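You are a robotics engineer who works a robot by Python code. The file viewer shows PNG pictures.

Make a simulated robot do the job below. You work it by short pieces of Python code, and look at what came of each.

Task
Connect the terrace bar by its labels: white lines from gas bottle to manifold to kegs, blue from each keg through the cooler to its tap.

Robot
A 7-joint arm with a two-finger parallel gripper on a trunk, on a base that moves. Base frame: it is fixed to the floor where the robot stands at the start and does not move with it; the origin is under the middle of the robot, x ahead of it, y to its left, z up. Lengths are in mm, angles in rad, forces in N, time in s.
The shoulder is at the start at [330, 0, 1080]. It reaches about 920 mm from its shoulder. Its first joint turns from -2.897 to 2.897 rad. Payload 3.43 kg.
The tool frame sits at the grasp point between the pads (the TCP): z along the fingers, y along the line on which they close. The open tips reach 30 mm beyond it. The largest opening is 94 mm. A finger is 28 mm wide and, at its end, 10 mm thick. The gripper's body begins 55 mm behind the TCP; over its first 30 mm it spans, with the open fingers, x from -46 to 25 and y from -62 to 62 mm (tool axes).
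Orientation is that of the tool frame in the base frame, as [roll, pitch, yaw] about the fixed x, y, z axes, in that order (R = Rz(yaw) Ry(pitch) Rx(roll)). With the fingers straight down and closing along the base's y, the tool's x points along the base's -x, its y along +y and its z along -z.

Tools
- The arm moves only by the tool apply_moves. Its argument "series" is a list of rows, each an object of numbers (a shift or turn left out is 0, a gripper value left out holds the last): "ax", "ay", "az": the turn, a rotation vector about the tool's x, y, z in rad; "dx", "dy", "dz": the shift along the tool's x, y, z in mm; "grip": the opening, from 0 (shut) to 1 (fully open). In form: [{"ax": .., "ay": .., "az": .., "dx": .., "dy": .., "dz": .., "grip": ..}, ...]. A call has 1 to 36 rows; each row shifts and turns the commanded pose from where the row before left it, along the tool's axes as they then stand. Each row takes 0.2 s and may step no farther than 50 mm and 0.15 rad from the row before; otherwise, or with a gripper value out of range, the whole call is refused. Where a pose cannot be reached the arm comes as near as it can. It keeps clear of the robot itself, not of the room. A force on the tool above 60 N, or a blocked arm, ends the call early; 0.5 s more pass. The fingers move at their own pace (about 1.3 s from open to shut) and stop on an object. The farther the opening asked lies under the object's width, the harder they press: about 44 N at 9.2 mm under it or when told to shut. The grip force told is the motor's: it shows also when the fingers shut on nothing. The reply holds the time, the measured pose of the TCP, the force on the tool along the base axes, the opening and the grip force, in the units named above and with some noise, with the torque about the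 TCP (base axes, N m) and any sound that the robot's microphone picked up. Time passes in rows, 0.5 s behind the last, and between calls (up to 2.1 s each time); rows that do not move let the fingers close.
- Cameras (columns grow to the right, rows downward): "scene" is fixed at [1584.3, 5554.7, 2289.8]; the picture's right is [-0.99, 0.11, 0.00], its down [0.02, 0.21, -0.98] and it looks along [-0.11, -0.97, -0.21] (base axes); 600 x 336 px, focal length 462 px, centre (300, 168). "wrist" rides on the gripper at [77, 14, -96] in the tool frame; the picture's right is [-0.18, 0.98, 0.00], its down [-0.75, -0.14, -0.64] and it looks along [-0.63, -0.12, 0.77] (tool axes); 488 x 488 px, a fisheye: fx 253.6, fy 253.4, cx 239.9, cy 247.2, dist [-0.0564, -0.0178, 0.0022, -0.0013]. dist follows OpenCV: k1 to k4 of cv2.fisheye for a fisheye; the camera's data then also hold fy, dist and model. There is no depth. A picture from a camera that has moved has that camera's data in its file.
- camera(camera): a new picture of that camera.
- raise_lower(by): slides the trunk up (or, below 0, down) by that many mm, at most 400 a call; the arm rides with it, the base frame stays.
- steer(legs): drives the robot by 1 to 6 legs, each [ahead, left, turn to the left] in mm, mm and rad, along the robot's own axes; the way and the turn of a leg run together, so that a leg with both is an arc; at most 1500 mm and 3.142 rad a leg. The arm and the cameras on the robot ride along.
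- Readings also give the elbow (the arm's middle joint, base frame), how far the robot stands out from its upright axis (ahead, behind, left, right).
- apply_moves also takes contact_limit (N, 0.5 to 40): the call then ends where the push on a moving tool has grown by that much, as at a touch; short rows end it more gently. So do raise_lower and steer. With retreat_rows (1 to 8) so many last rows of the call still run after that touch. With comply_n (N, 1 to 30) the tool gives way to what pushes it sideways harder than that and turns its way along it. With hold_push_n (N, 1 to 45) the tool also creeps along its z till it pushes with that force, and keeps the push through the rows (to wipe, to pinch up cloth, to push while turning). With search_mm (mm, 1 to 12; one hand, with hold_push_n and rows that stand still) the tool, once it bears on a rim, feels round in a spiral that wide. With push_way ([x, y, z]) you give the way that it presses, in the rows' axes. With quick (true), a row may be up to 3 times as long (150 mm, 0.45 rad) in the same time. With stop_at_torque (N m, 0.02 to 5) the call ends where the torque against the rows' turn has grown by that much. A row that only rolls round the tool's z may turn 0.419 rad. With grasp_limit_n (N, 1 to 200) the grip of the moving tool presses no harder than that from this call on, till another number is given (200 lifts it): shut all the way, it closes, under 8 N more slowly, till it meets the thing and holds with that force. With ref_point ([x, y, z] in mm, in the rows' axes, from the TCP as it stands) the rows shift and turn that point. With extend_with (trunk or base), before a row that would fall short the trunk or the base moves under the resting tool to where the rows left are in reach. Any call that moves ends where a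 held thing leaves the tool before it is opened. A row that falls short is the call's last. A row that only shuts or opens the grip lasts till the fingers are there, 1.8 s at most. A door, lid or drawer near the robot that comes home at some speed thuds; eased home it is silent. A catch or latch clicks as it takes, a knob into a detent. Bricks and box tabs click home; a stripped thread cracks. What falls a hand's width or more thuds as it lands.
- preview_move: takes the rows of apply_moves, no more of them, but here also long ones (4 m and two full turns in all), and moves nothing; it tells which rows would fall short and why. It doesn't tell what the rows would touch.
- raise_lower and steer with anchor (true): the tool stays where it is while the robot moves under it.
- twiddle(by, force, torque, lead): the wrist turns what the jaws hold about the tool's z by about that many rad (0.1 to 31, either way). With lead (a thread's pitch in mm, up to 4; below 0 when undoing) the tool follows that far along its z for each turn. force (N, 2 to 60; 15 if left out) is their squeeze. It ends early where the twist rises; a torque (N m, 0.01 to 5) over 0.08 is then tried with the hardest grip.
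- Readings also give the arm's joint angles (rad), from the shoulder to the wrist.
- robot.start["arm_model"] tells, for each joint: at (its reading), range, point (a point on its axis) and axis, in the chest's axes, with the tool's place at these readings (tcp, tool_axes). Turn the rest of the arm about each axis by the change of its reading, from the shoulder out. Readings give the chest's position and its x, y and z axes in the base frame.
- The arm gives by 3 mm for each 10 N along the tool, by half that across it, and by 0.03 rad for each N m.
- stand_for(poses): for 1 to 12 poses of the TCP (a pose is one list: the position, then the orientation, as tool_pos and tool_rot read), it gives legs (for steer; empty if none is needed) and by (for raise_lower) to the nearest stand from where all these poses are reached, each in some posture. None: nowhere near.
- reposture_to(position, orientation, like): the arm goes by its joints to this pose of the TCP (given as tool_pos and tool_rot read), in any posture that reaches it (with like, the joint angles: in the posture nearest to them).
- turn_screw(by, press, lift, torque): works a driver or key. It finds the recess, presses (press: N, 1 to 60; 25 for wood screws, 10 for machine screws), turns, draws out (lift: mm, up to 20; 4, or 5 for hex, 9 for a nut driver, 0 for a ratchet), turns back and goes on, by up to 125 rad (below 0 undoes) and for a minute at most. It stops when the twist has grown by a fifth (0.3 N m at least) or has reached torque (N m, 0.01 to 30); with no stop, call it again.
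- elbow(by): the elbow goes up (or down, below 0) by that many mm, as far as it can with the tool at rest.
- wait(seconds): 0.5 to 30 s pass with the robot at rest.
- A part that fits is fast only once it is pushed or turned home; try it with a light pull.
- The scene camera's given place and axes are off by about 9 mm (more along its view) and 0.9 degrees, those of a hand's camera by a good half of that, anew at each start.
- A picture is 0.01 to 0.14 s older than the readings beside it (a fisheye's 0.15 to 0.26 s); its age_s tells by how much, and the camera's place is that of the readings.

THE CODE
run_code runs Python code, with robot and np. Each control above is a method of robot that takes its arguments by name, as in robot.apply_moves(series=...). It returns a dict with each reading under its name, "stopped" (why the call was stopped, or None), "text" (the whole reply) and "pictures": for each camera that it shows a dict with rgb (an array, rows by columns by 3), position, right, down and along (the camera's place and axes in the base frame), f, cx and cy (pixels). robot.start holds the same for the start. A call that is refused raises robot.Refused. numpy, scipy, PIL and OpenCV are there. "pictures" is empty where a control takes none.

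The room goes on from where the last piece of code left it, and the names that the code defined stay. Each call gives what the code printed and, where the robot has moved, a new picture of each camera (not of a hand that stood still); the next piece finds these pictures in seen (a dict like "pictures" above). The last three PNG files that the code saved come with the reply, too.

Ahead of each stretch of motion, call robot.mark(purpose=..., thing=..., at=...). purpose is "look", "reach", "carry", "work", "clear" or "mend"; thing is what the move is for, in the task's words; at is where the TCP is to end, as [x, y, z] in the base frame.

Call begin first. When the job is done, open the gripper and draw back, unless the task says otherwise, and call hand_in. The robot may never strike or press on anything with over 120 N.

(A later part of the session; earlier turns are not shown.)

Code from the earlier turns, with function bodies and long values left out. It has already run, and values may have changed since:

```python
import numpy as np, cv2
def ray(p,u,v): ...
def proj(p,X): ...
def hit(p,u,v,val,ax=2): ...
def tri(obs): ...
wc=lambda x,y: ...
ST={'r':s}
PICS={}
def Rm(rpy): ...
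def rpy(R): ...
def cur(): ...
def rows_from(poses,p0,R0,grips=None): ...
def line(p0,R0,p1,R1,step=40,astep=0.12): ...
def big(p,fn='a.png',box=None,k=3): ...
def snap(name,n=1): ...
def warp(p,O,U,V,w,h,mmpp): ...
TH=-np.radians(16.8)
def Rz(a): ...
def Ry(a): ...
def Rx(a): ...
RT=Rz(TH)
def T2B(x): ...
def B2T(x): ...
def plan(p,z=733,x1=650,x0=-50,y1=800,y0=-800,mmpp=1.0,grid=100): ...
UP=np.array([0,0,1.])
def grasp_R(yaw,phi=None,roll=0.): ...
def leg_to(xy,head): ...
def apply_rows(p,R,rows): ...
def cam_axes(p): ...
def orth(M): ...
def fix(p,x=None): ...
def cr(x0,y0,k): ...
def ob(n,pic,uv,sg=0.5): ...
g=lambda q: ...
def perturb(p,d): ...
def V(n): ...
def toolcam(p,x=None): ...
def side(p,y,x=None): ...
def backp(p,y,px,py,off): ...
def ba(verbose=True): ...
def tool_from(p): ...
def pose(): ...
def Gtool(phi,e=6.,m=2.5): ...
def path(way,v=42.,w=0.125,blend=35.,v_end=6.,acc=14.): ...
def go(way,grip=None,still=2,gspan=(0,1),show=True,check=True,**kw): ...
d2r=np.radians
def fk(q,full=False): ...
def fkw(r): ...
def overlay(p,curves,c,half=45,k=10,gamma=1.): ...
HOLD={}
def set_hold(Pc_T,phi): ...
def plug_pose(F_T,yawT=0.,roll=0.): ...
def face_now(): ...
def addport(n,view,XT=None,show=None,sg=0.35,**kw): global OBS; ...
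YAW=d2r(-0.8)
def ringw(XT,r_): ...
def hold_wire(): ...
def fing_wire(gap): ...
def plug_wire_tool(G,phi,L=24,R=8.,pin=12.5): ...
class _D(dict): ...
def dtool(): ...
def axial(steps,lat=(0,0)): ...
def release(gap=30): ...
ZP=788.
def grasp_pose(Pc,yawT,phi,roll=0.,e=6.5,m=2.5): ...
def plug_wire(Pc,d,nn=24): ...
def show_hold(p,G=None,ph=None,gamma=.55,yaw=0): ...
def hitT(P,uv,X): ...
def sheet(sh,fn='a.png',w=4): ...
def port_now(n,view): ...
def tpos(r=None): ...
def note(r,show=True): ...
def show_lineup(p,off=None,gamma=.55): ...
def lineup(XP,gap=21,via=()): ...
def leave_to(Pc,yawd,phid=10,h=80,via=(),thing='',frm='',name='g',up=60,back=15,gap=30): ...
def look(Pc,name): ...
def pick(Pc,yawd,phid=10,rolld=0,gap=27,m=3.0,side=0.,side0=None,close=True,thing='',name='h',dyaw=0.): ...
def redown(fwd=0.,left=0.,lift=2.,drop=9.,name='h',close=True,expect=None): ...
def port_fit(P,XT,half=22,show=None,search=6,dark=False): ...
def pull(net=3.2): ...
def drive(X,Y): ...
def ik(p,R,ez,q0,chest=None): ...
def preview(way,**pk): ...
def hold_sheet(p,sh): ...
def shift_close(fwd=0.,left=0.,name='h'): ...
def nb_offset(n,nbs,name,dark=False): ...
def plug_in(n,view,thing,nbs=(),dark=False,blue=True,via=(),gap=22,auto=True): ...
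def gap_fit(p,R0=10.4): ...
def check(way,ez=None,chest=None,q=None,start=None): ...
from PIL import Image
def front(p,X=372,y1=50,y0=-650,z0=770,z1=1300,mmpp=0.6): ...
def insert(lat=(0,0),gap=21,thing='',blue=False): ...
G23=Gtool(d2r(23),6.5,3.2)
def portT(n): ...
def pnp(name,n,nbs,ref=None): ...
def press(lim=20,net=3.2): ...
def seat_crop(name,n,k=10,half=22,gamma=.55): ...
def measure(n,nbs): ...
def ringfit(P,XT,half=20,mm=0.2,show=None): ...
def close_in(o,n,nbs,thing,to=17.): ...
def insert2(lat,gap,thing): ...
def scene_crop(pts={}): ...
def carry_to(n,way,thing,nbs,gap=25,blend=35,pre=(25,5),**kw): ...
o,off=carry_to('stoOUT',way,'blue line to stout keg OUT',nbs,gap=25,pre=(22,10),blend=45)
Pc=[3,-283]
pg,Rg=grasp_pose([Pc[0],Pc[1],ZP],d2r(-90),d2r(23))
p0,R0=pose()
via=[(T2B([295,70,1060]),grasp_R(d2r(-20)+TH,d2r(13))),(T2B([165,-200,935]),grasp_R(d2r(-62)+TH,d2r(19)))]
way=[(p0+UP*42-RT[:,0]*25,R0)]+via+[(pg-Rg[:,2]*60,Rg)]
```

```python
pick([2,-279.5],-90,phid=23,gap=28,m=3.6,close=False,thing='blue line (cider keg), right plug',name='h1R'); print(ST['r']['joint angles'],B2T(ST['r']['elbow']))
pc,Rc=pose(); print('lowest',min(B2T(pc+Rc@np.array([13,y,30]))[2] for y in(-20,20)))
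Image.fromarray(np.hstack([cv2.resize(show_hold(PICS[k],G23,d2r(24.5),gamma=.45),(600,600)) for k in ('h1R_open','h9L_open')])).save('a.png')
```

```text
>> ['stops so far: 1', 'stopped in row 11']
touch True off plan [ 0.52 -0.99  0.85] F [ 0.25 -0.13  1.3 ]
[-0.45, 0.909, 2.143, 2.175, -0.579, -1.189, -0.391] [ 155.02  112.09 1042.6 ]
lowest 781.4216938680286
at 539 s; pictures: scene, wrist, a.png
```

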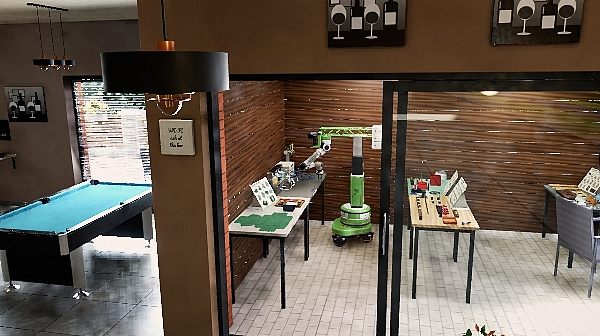

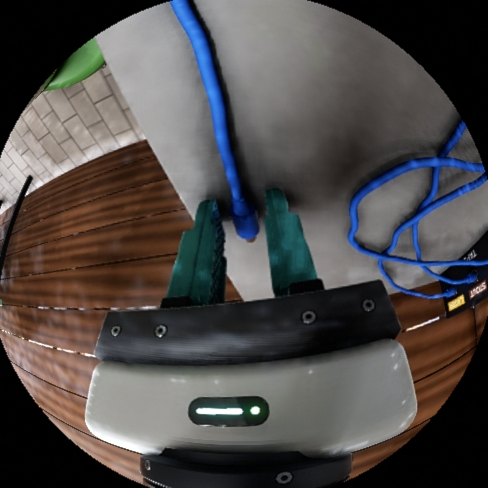

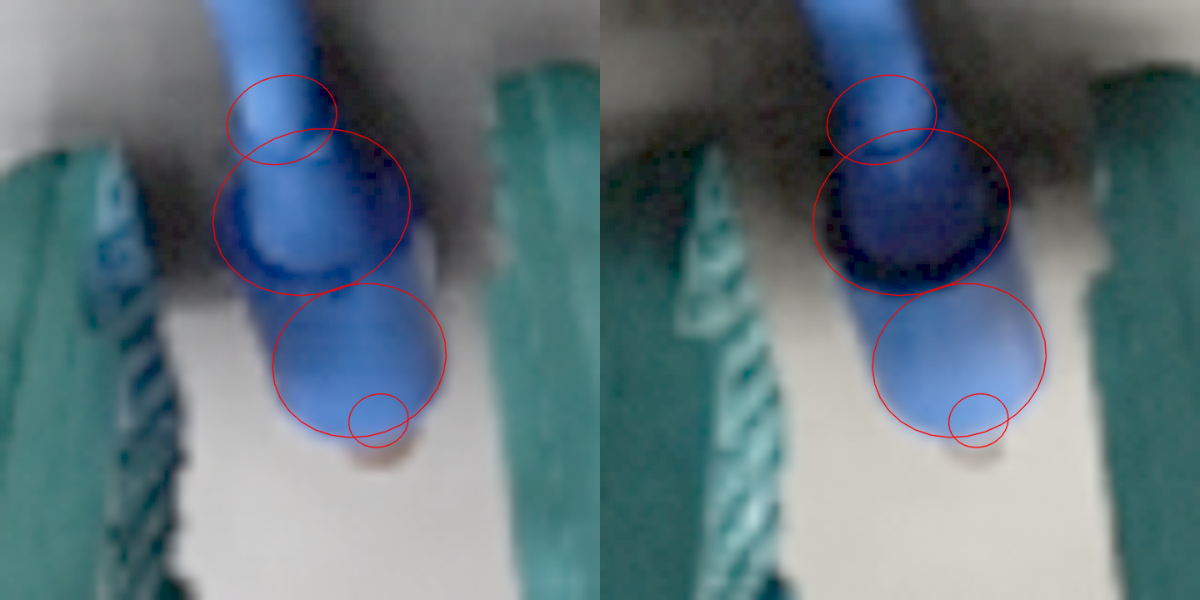

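```python
shift_close(name='h1R'); HOLD.update(G=Gtool(d2r(23),6.5,3.4),phi=d2r(24.5),light=True); ZB=0.3
if 13<ST['r']['finger_gap']<15:
    p0,R0=pose()
    way=[(p0+UP*60+RT[:,0]*12,R0),plug_pose([150,-260,920],d2r(-56)),plug_pose([275,-200,940],d2r(-14))]
    check(way+[plug_pose(portT('ctCID'),YAW)],ez=-200)
    nbs=['ctLAG','ctSTO','cbCID','tCID']
    o,off=carry_to('ctCID',way,'blue line to cooler CIDER (from kegs)',nbs,gap=25,pre=(22,6),blend=35)
```

```text
t 539.9 T [   1.62 -264.84  812.  ] F [-0.59  0.24  0.7 ] gap 14.4 44.2 ['stops so far: 1']
margins [2.28 1.11 0.44 0.24 2.11 0.27 1.85] err 0.0 end q [-0.52  0.99  1.43  1.87 -0.63 -1.68 -1.14] elbow x max 195.0 end [ 177.  140. 1085.]
  >> ['stops so far: 1']
t 544.2 rows 21 T [ 319.   -179.68  945.26] err [-0.64 -0.12 -0.42] [-4. -5.  2.] F [-0.08  0.6  -0.2 ] gap 14.4 stop None q [-0.552, 0.906, 1.421, 1.97, -0.564, -1.763, -1.131] elbow [ 158.  142. 1060.]
  ctLAG [-0.  -0.8 -0.6] 0.031
  ctSTO [-0.  -0.2 -0.2] 0.038
  cbCID [-0.  -1.4  0.8] 0.015
  tCID [-0.  -2.   1.6] 0.023
shift [-0.7 -1.1  0.6] sd [0.4 0.3 0.3] res [ 0.2  0.6 -0.2 -0.2 -0.2 -0.2  0.2 -0.3] => gap,left,up [24.84 -0.97  0.69]
between the fingers: left,up [-1.25  0.75]
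at 544 s; pictures: scene, wrist, c.png, a.png, b.png
```

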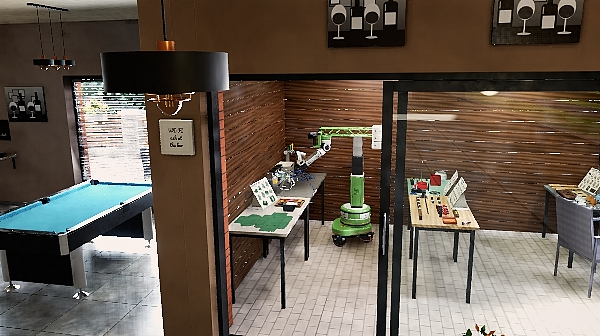

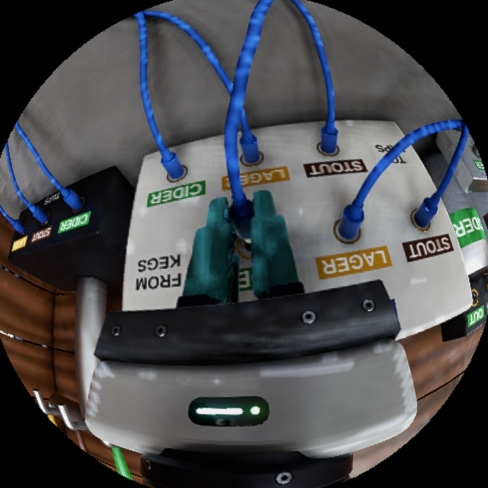

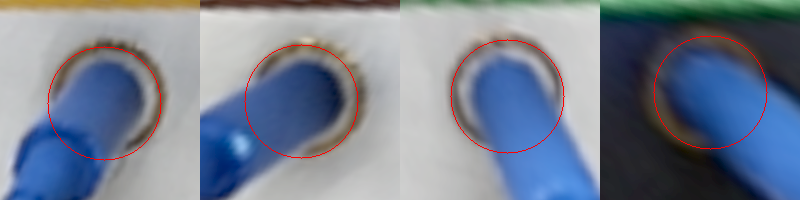

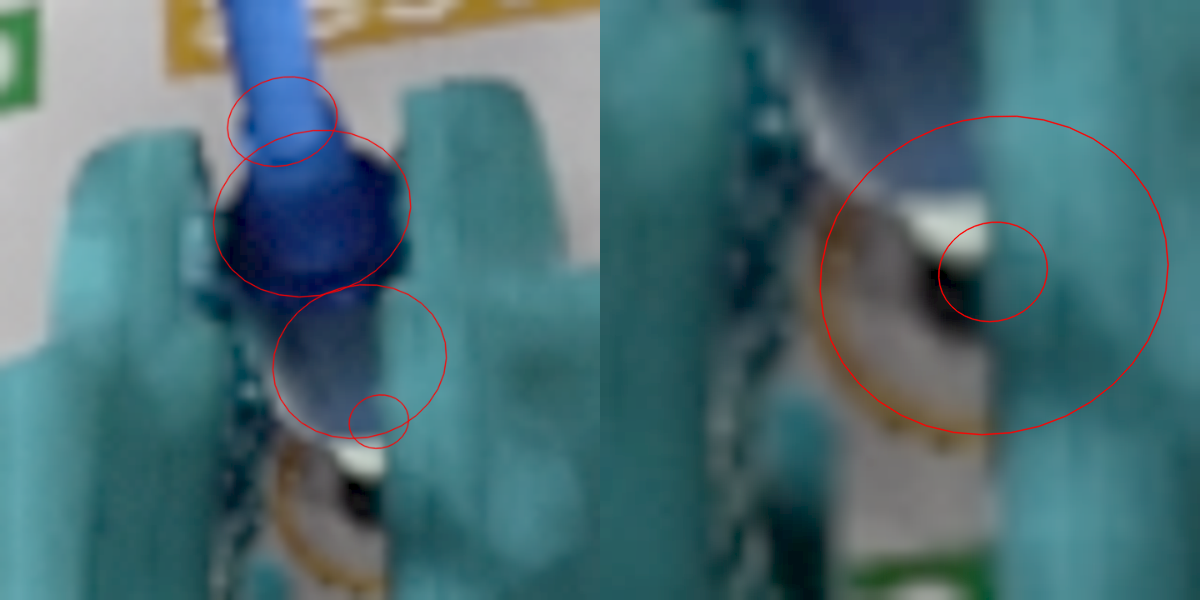

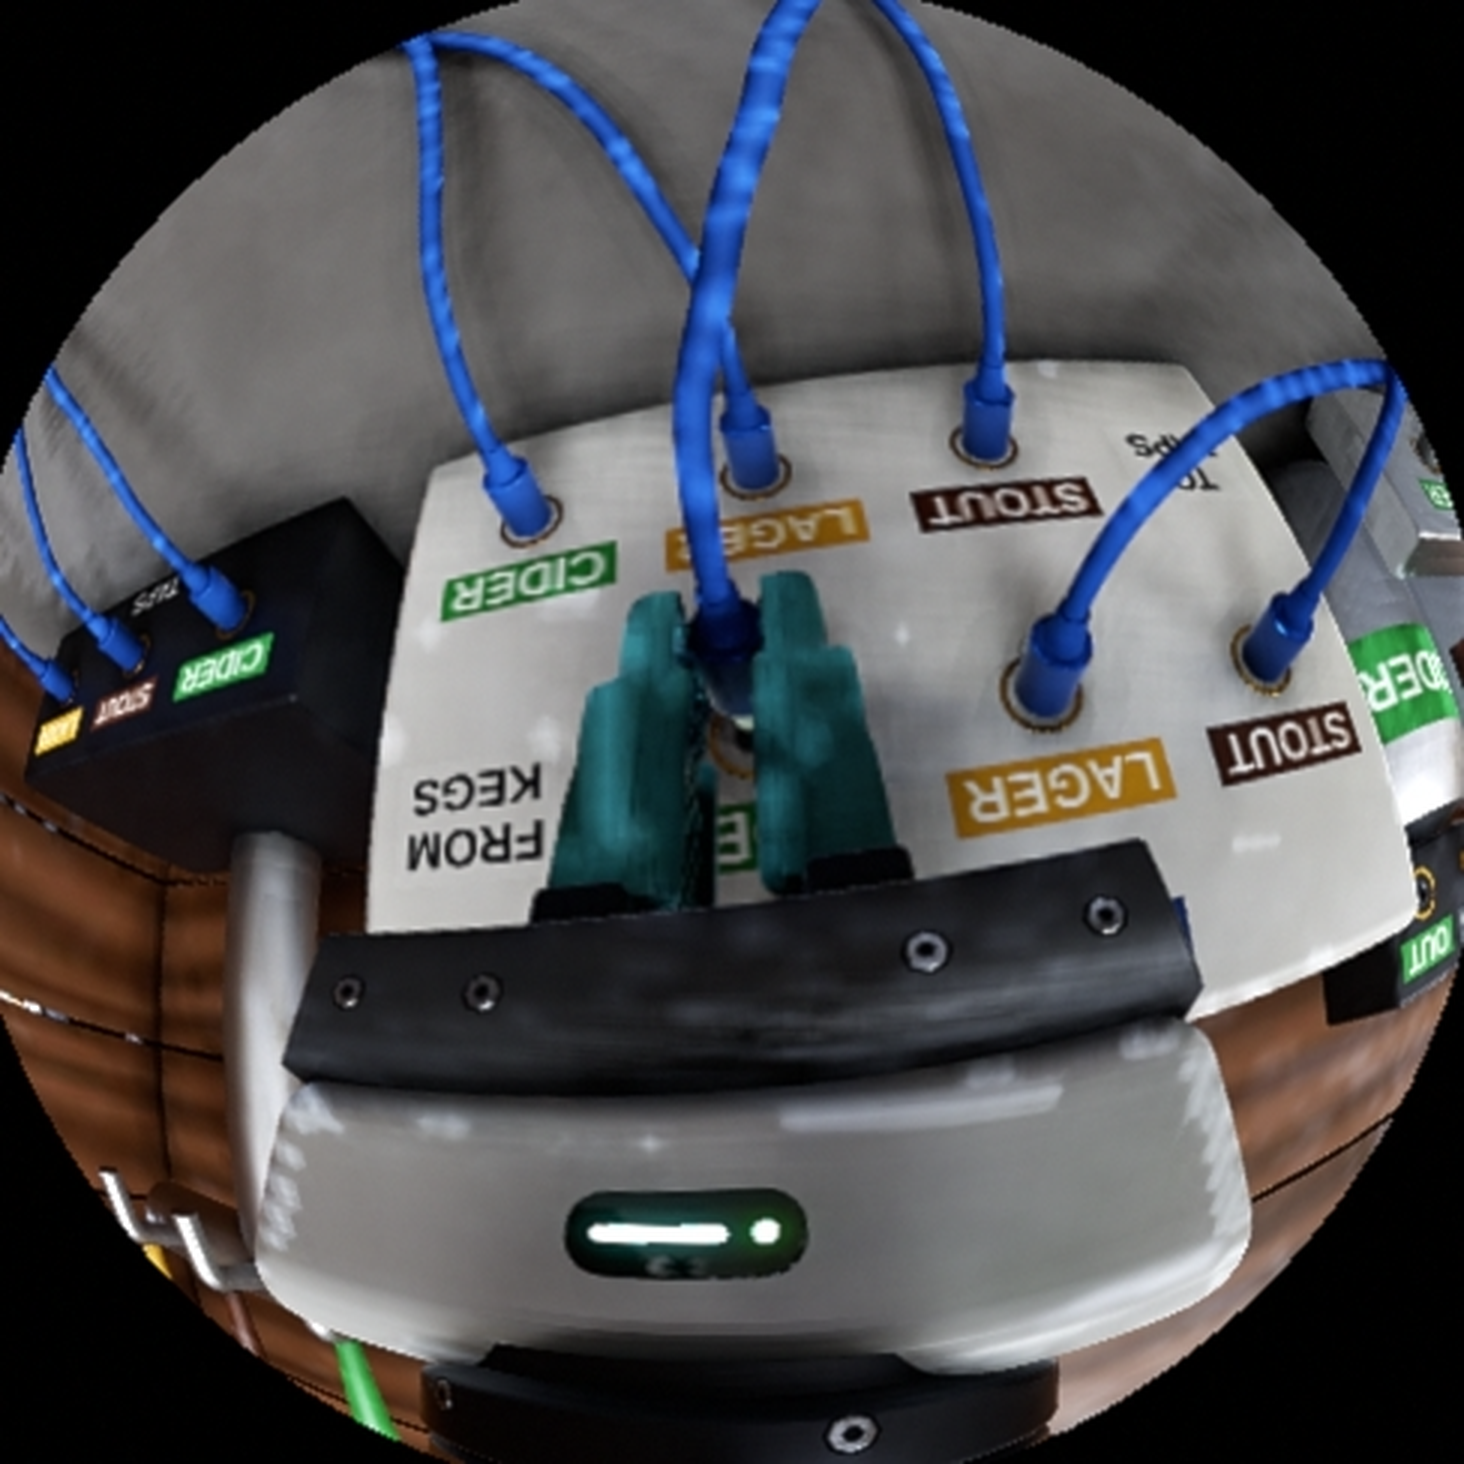

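```python
print(insert((-0.7,0.5),gap=o[0]+0.4,thing='blue line into cooler CIDER (from kegs)',blue=True)); print(B2T(ST['r']['elbow'])); scene_crop()
```

```text
t 546.3 T [ 337.29 -179.89  944.5 ] F [-7.32  1.76 -3.3 ] gap 14.4 43.9 ['stops so far: 1']
advance 18.2
t 550.1 T [ 347.83 -179.84  945.8 ] F [-6.14 -0.08  1.5 ] gap 14.3 44.4 ['heard: snap', 'stops so far: 1', 'stopped in row 16']
advance [28.7 -1.7  2.2]
t 552.0 T [ 347.39 -179.77  945.4 ] F [ 2.28 -0.98  1.5 ] gap 14.3 44.0 ['stops so far: 1', 'stopped in row 7:']
pull 8.0 moved -0.4
True
[ 168.01  132.72 1067.  ]
at 552 s; pictures: scene, wrist, b.png, a.png
```

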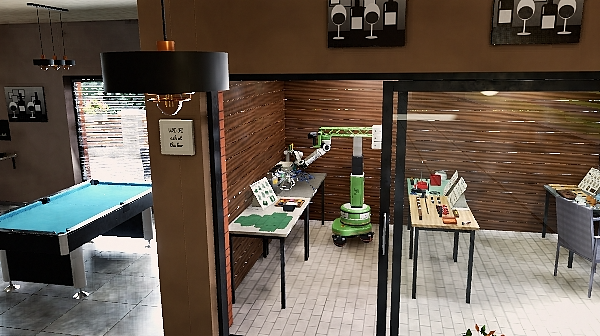

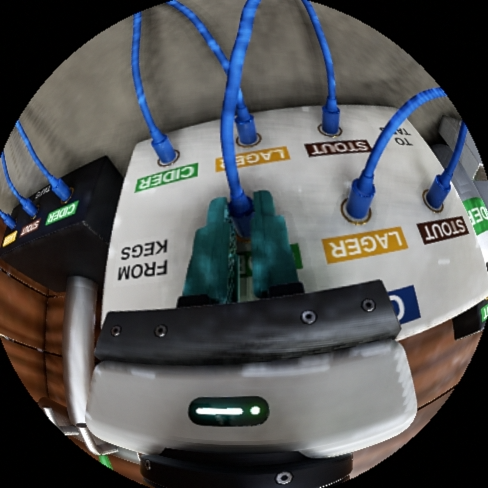

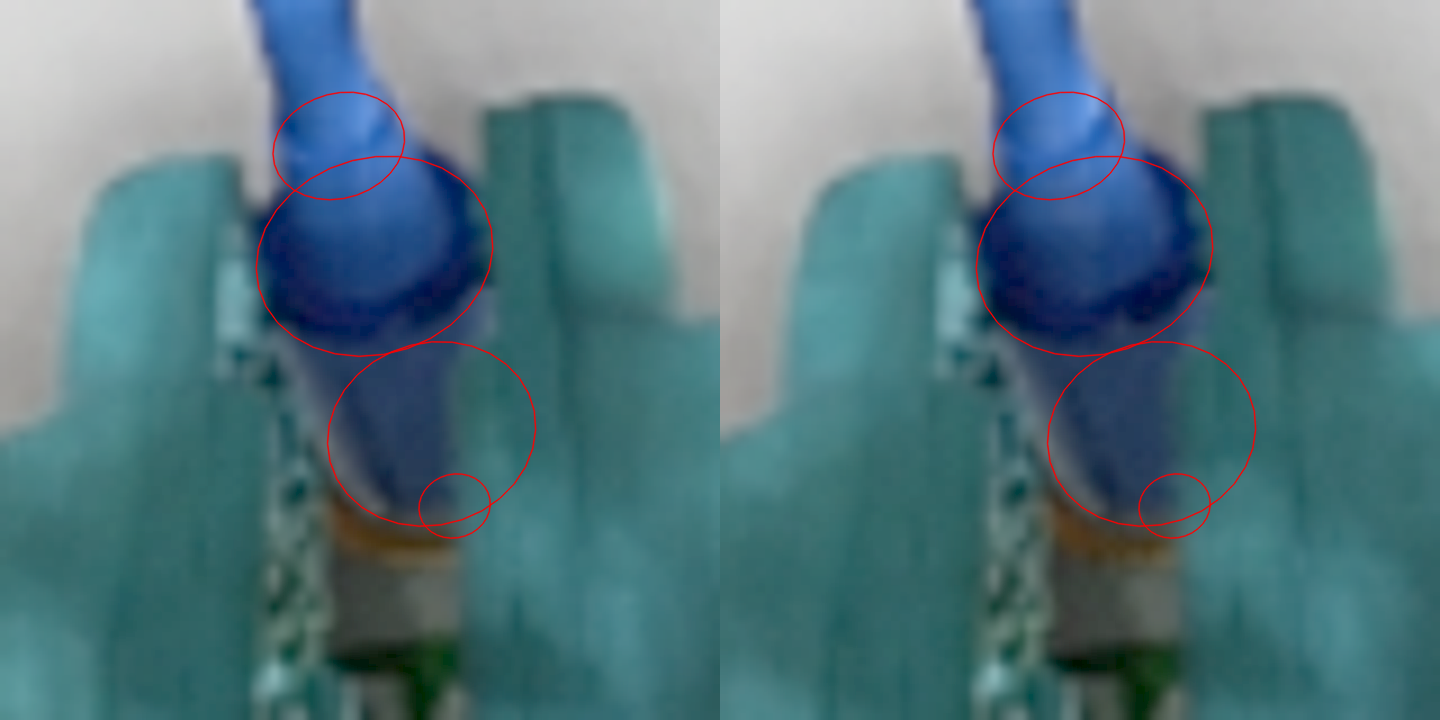

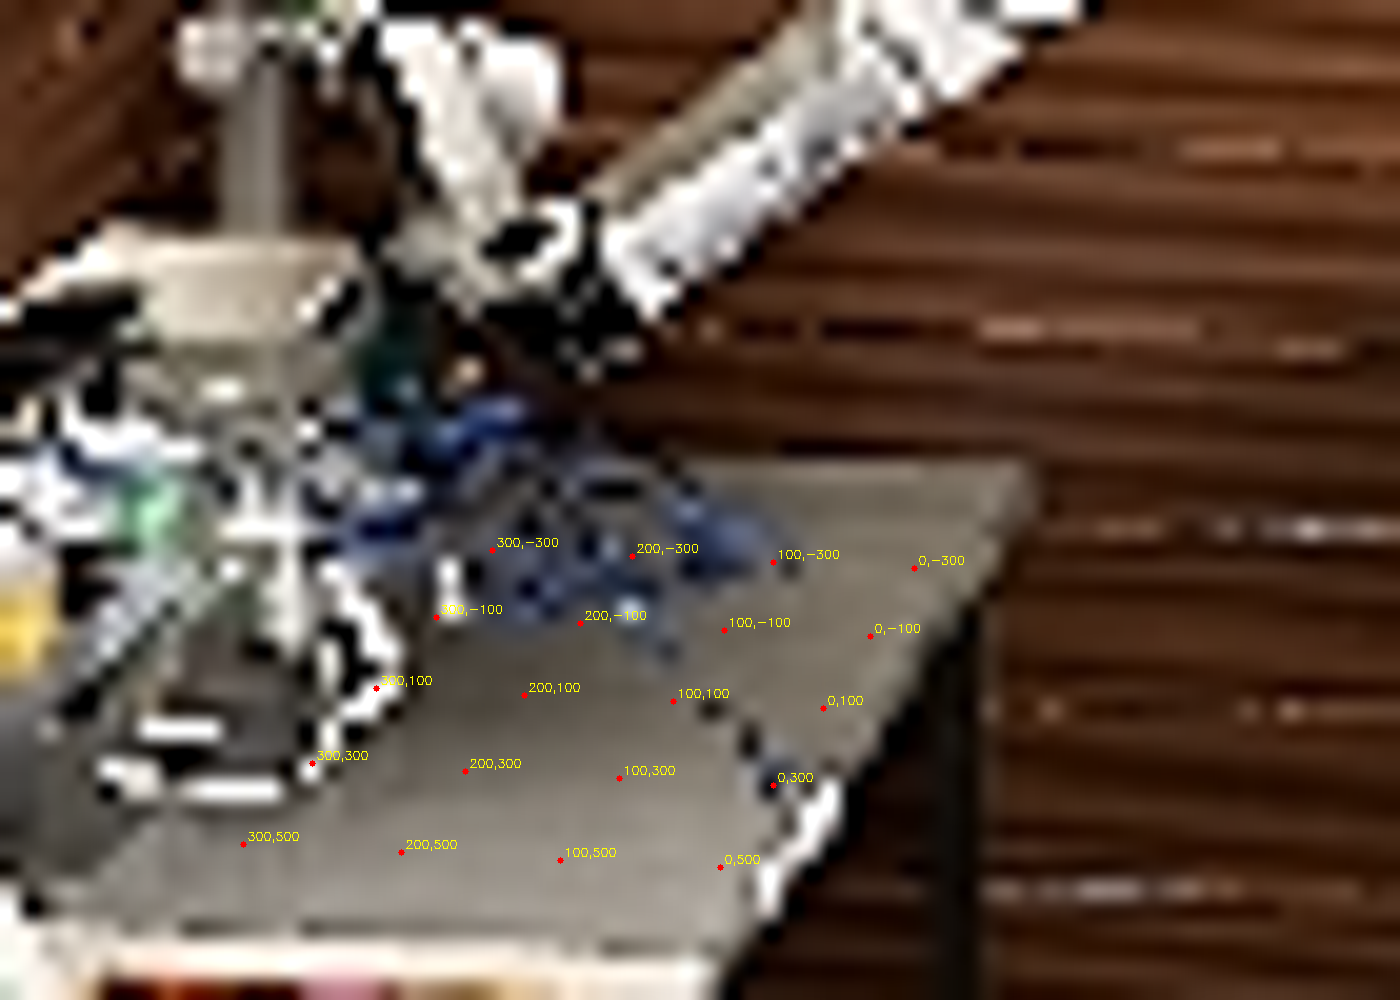

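```python
Pc=[10,275]
via=[(T2B([235,-10,995]),grasp_R(d2r(35)+TH,d2r(18))),(T2B([115,205,925]),grasp_R(d2r(80)+TH,d2r(12)))]
pg,Rg=grasp_pose([Pc[0],Pc[1],ZP],d2r(112),d2r(10)); p0,R0=pose()
way=[(p0+UP*45-RT[:,0]*20,R0)]+via+[(pg-Rg[:,2]*70,Rg)]
q=check(way,ez=-150); print(preview(way))
leave_to(Pc,112,phid=10,h=70,via=via,thing='blue line (cider keg), free plug',frm='blue line in cooler CIDER',name='g1L',up=45,back=20)
```

```text
margins [0.66 0.97 0.56 0.2  1.93 0.1  0.87] err 0.0 end q [-2.2   1.2   2.01  2.27 -0.86 -1.6  -2.13] elbow x max 204.0 end [-285.  312. 1135.]
(20, 'every row is in reach')
  >> ['stops so far: 1']
  >> ['stops so far: 1']
t 557.7 rows 24 T [ 17.37 255.94 885.97] err [-0.38  0.1   3.74] [ 4. -2.  3.] F [ 0.31  0.72 -0.7 ] gap 30.6 stop None q [-2.143, 1.29, 2.049, 2.276, -0.897, -1.518, -2.22] elbow [-273.  331. 1168.]
at 558 s; pictures: scene, wrist, a.png, b.png
```

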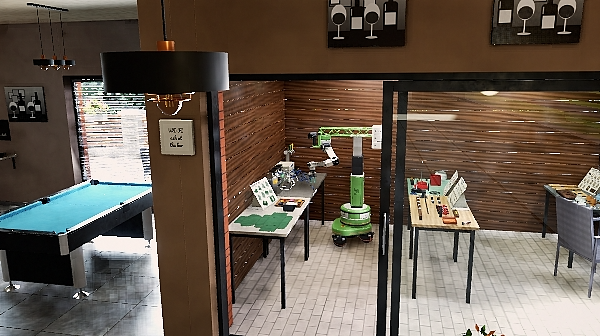

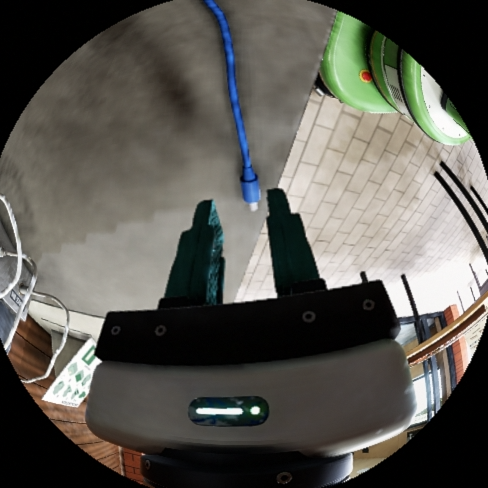

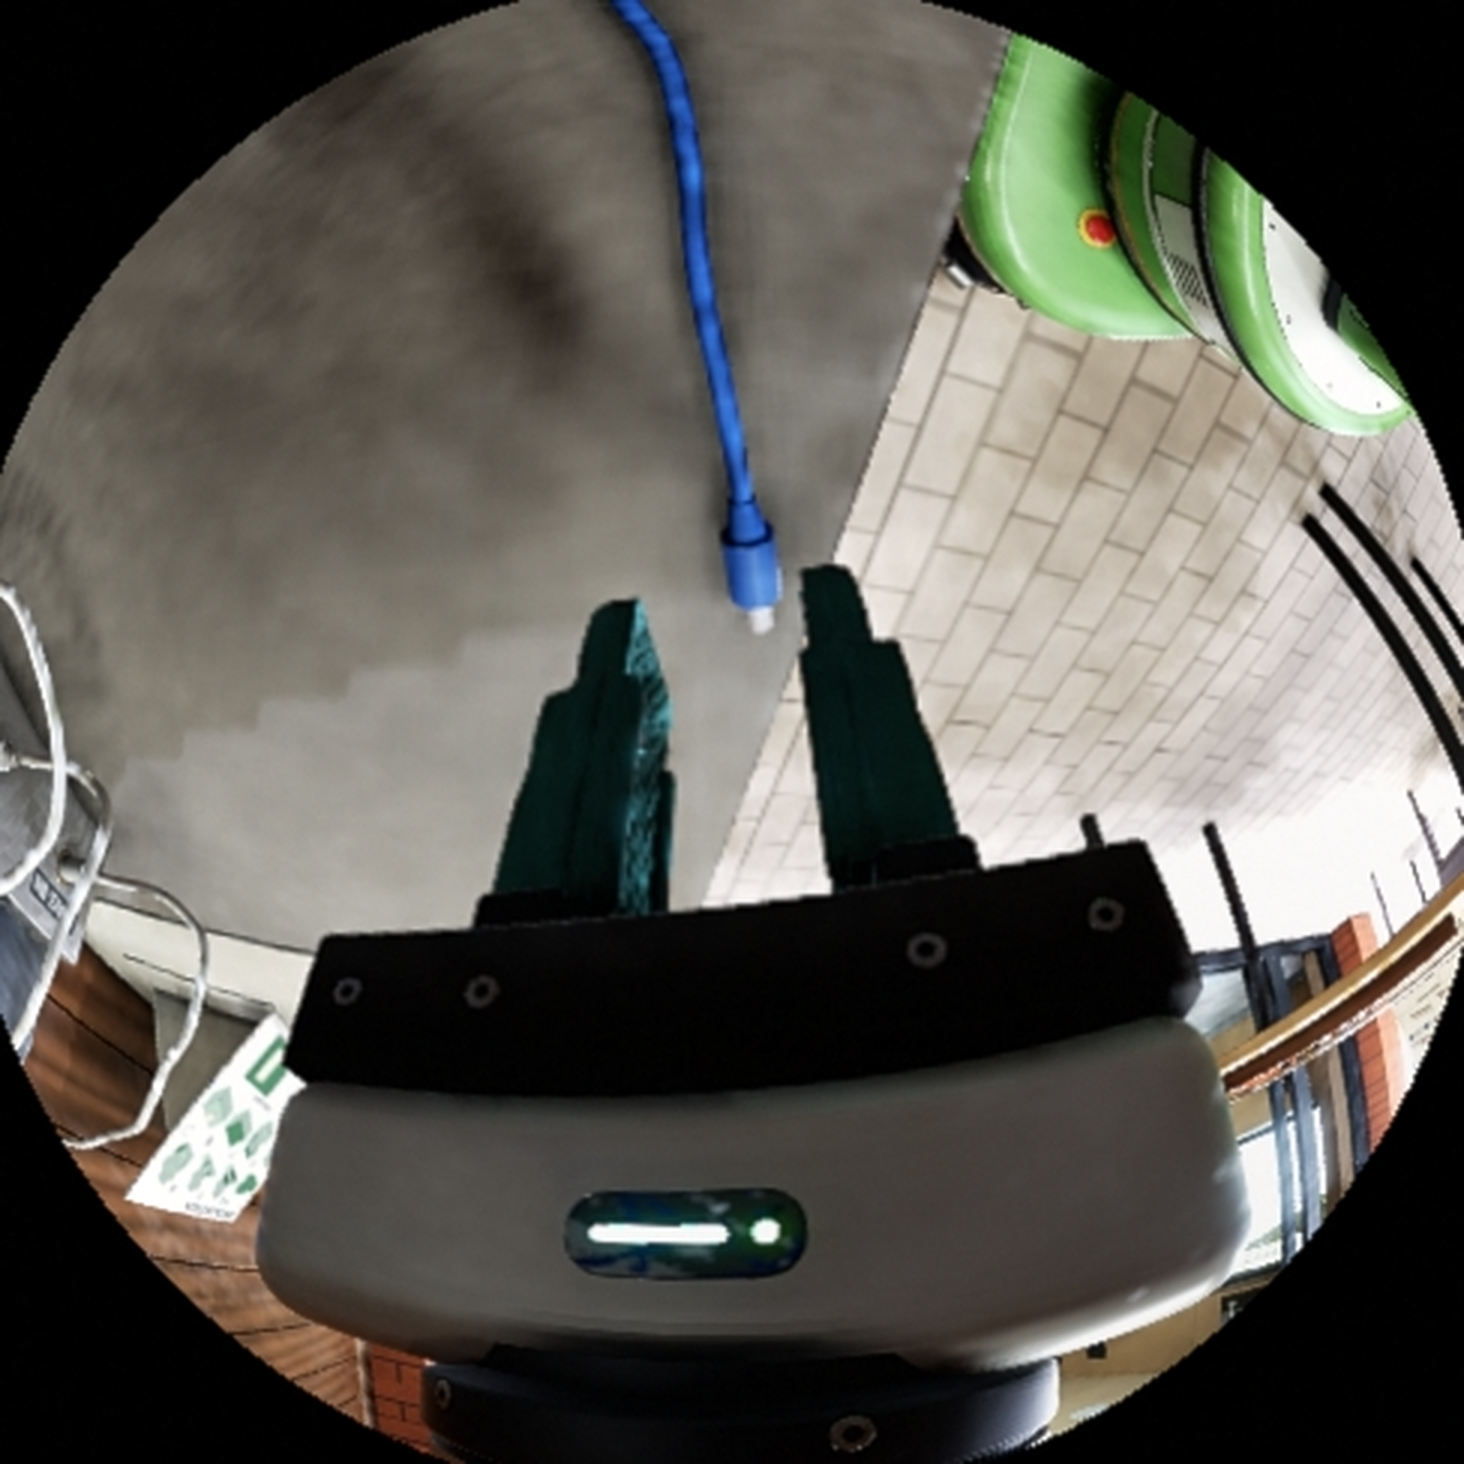

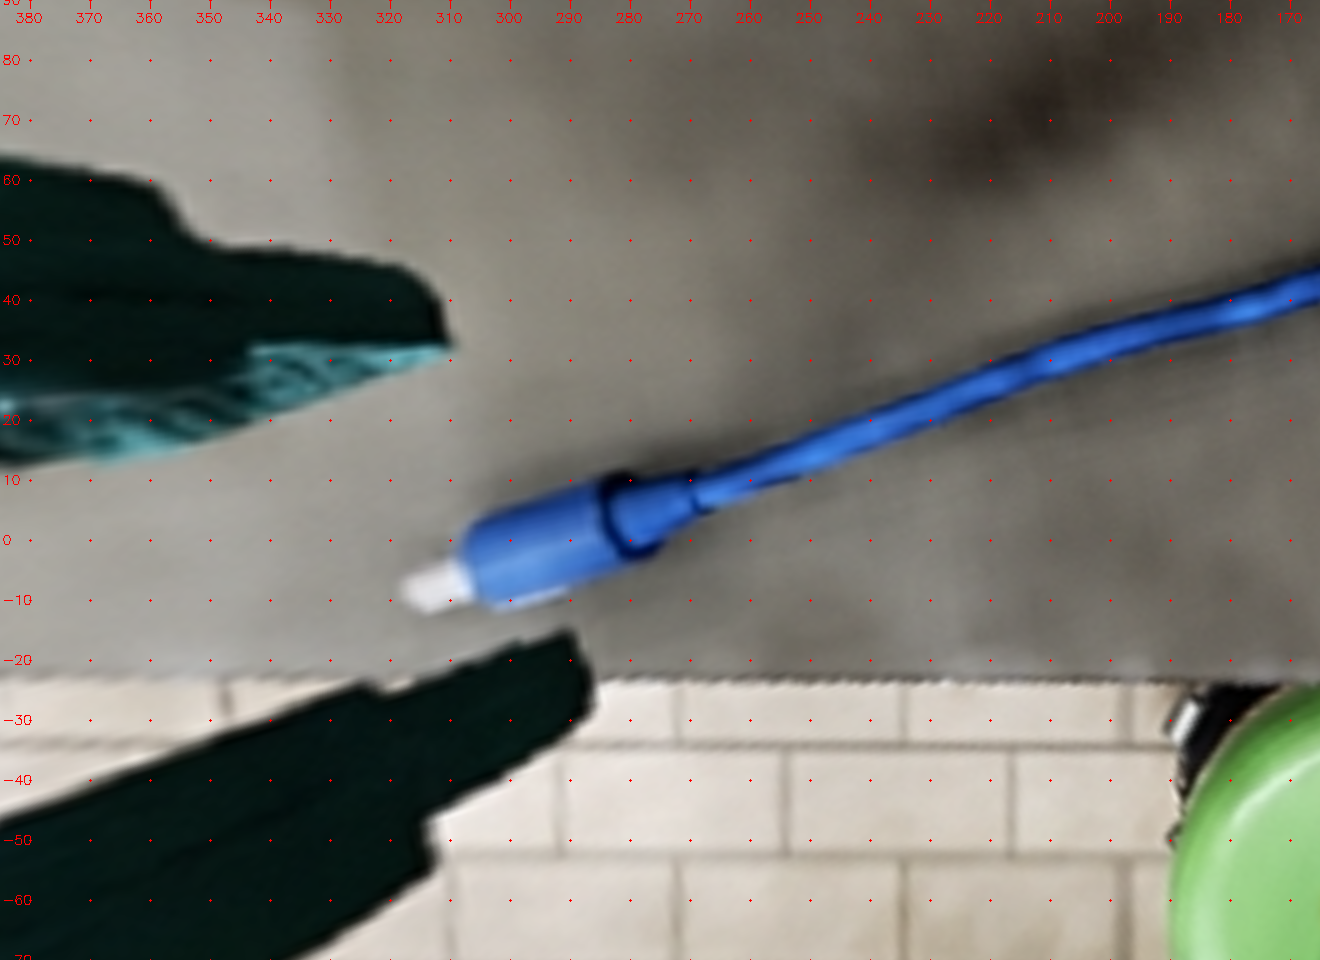

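```python
pick([-0.3,291.9],109.5,phid=10,gap=28,m=6.5,close=False,thing='blue line (cider keg), free plug',name='h1L'); print(ST['r']['joint angles'],B2T(ST['r']['elbow']))
pc,Rc=pose(); print('lowest',min(B2T(pc+Rc@np.array([13,y,30]))[2] for y in(-20,20)))
G4=Gtool(d2r(10),7,4.5)
Image.fromarray(np.hstack([cv2.resize(show_hold(PICS[k],G4,d2r(10),gamma=.45),(600,600)) for k in ('h1L_open','h6L_open')])).save('a.png')
```

```text
>> ['stops so far: 1', 'stopped in row 13']
touch True off plan [-0.82  0.02  0.35] F [-1.27 -0.28  1.1 ]
[-2.175, 1.241, 2.185, 2.101, -0.787, -1.34, -2.084] [-280.49  317.69 1146.5 ]
lowest 781.0161736402322
at 562 s; pictures: scene, wrist, a.png
```

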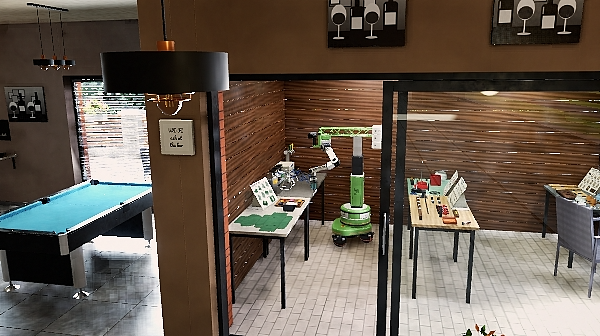

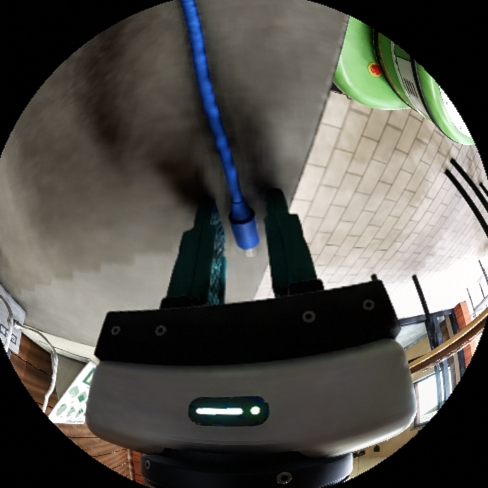

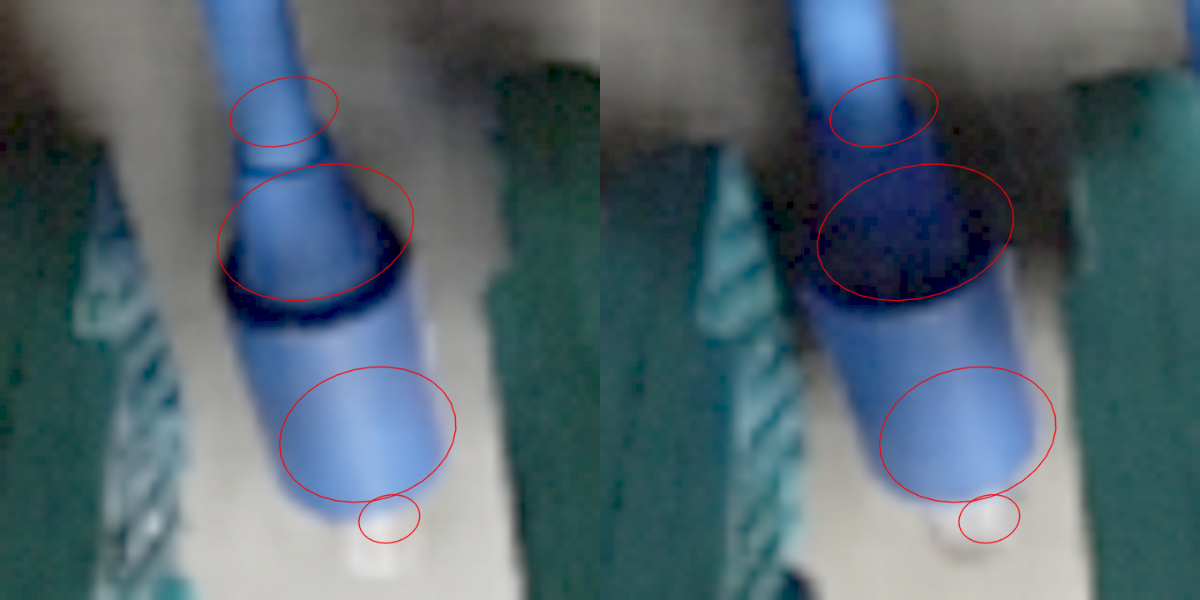

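```python
import inspect
robot.mark(purpose='reach',thing='blue line, free plug',at=list(pose()[0]))
HOLD.update(G=Gtool(d2r(10),7,5),phi=d2r(10),light=False); ZB=0.3
shift_close(fwd=2,name='h1L')
print(ST['r']['finger_gap'],HOLD)
big(PICS['h1L'],'b.png')
```

```text
t 564.1 T [  2.26 281.05 810.8 ] F [0.07 1.48 0.3 ] gap 13.6 43.9 ['stops so far: 1']
13.6 {'G': array([-18.36,   0.  ,  28.42]), 'phi': np.float64(0.17453292519943295), 'port_tool': array([-37.18,   0.  ,  45.27]), 'a': array([1150.73, -303.14,  943.6 ]), 'XP': array([ 372.4, -180.3,  919.9]), 'light': False, 'gap': np.float64(14.302049882948133)}
at 564 s; pictures: scene, wrist, a.png, b.png
```

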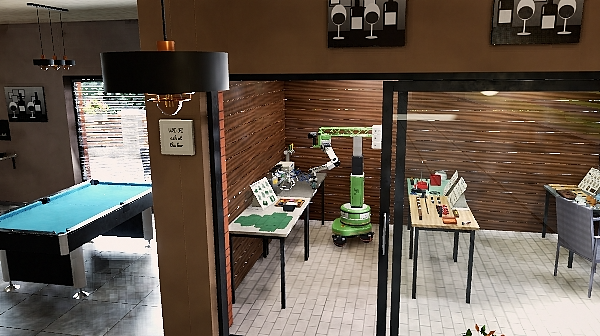

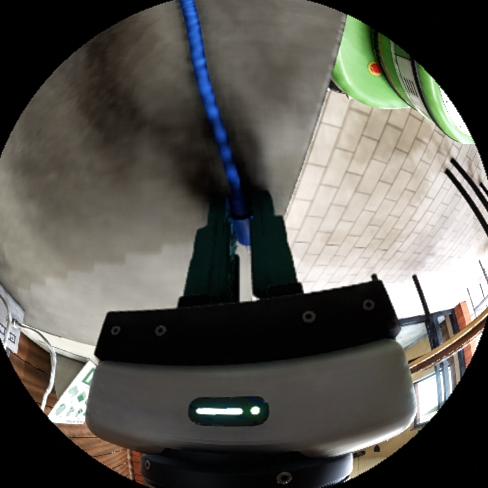

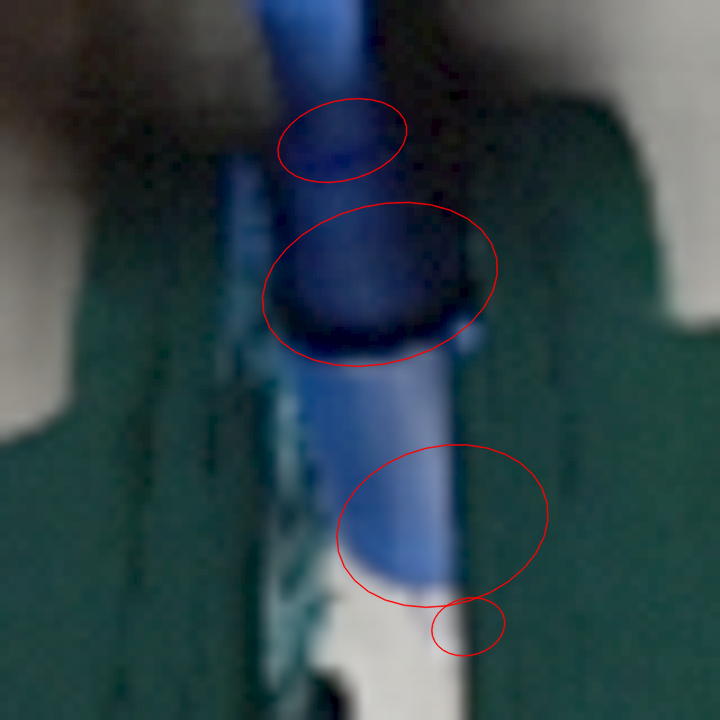

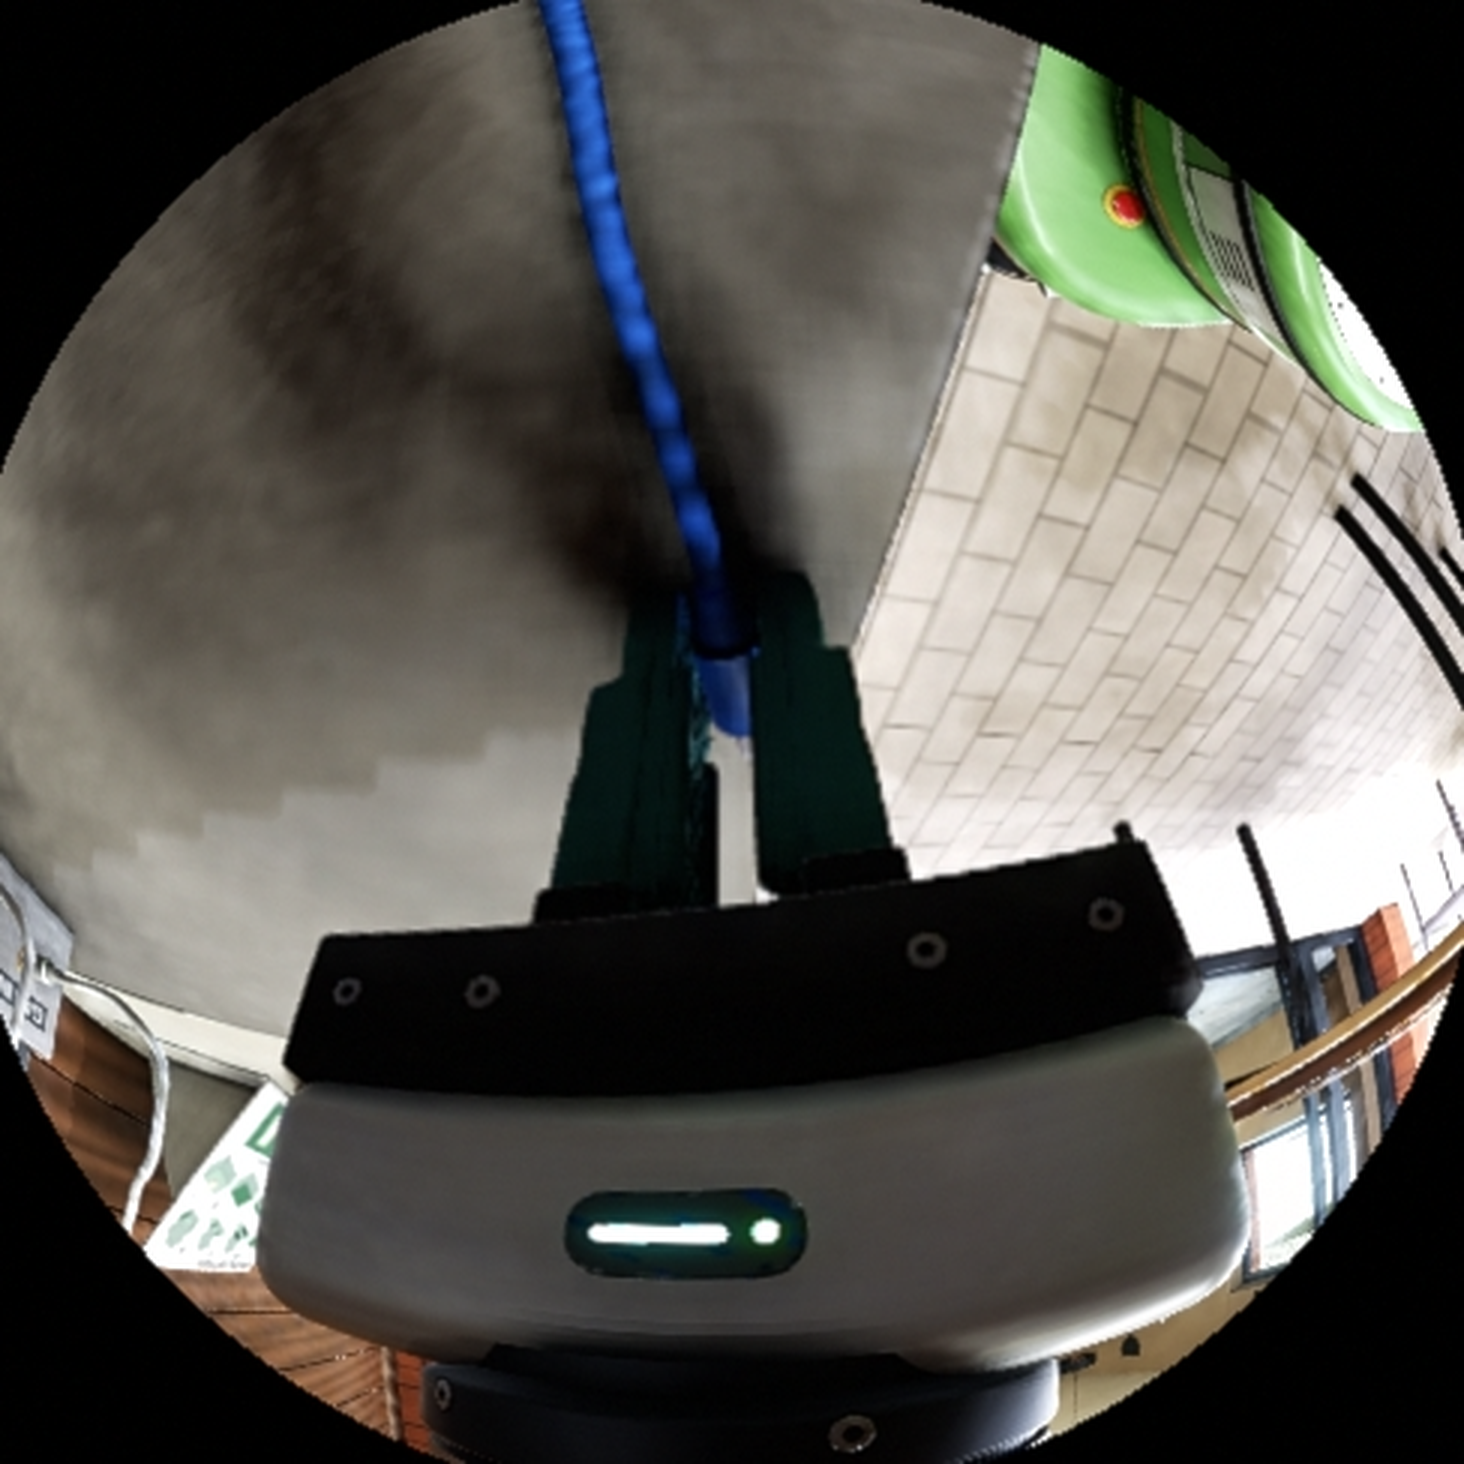

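```python
print([k for k in PICS.keys()])
ims=[show_hold(PICS['h1L'],G=Gtool(d2r(10),7,m)) for m in (3,4)]
Image.fromarray(np.hstack(ims)).save('a.png')
p0,R0=pose()
HOLD.update(G=Gtool(d2r(10),7,3.5))
way=[(p0+UP*55+RT[:,0]*15,R0), plug_pose([140,240,985],d2r(66)), plug_pose([300,110,1038],d2r(16))]
check(way+[plug_pose(portT('cidOUT'),YAW)],ez=-80)
check(way+[plug_pose(portT('cidOUT'),YAW)])
for n in ['cidOUT','cidGAS','stoOUT','stoGAS','lagOUT','lagGAS','ctCID','ctSTO','ctLAG','mCID','mSTO','mLAG']: print(n,portT(n).round(1))
```

```text
['start', 'v1', 'v2', 'v2b', 'v3', 'g10L', 'g10Lb', 'h10L', 'c10L', 'i10L', 'j10L', 'k10L', 'l10L', 'g10R', 'n10R', 'n10Rb', 'h10R', 'c10R', 'i', 'k', 'g8L', 'h8L_open', 'h8L', 'c8L', 'g8R', 'h8R_open', 'h8R', 'c8R', 'home', 'pulled', 'v4', 'g7R', 'h7R_open', 'h7R', 'c7R', 'i7R', 'm', 'm2', 'm3', 'm4', 'g7L', 'h7L_open', 'h7L', 'c7L', 'i7L', 'g9R', 'h9R_open', 'h9R', 'c9R', 'i_tSTO', 'g9L', 'h9L_open', 'h9L', 'c9L', 'i_cbSTO', 'v5', 'g4R', 'h4R_open', 'h4R', 'c_mSTO', 'i_mSTO', 'g4L', 'g4L2', 'h4L_open', 'h4L', 'c_stoGAS', 'i_stoGAS', 'g3R', 'h3R_open', 'h3R', 'i_tCID', 'g3L', 'h3L_open', 'h3L', 'c_cbCID', 'i_cbCID', 're_tCID', 're2', 'g2L', 'h2L_open', 'h2L', 'i_mCID', 'g2R', 'h2R_open', 'h2R', 'i_cidGAS', 'g6L', 'g6L2', 'h6L_open', 'h6L', 'i_lagOUT', 'g6R', 'h6R_open', 'h6R', 'i_ctLAG', 'g5R', 'h5R_open', 'h5R', 'i_ctSTO', 'g5L', 'h5L_open', 'h5L', 'i_stoOUT', 'g1R', 'h1R_open', 'h1R', 'i_ctCID', 'g1L', 'h1L_open', 'h1L']
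margins [0.81 0.75 0.31 0.24 1.59 0.29 0.74] err 0.0 end q [-0.95  1.34  1.44  1.52 -1.24 -1.54 -0.52] elbow x max 130.0 end [ 130.  291. 1205.]
margins [0.67 0.91 0.42 0.23 1.69 0.12 0.93] err 0.0 end q [-0.92  1.16  1.21  1.53 -1.05 -1.72 -0.44] elbow x max 127.0 end [ 127.  271. 1149.]
cidOUT [ 454.8   98.2 1003.2]
cidGAS [ 455.6  151.1 1003.2]
stoOUT [ 456.7  252.3 1002.8]
stoGAS [ 457.8  305.4 1002.6]
lagOUT [ 459.   406.7 1002.4]
lagGAS [ 459.4  460.4 1002.6]
ctCID [ 372.4 -180.3  919.9]
ctSTO [373.9 -30.6 919.8]
ctLAG [ 373.4 -105.2  919.7]
mCID [375.3 165.2 825.2]
mSTO [376.9 279.8 825. ]
mLAG [378.7 394.3 824.7]
at 564 s; pictures: a.png
```

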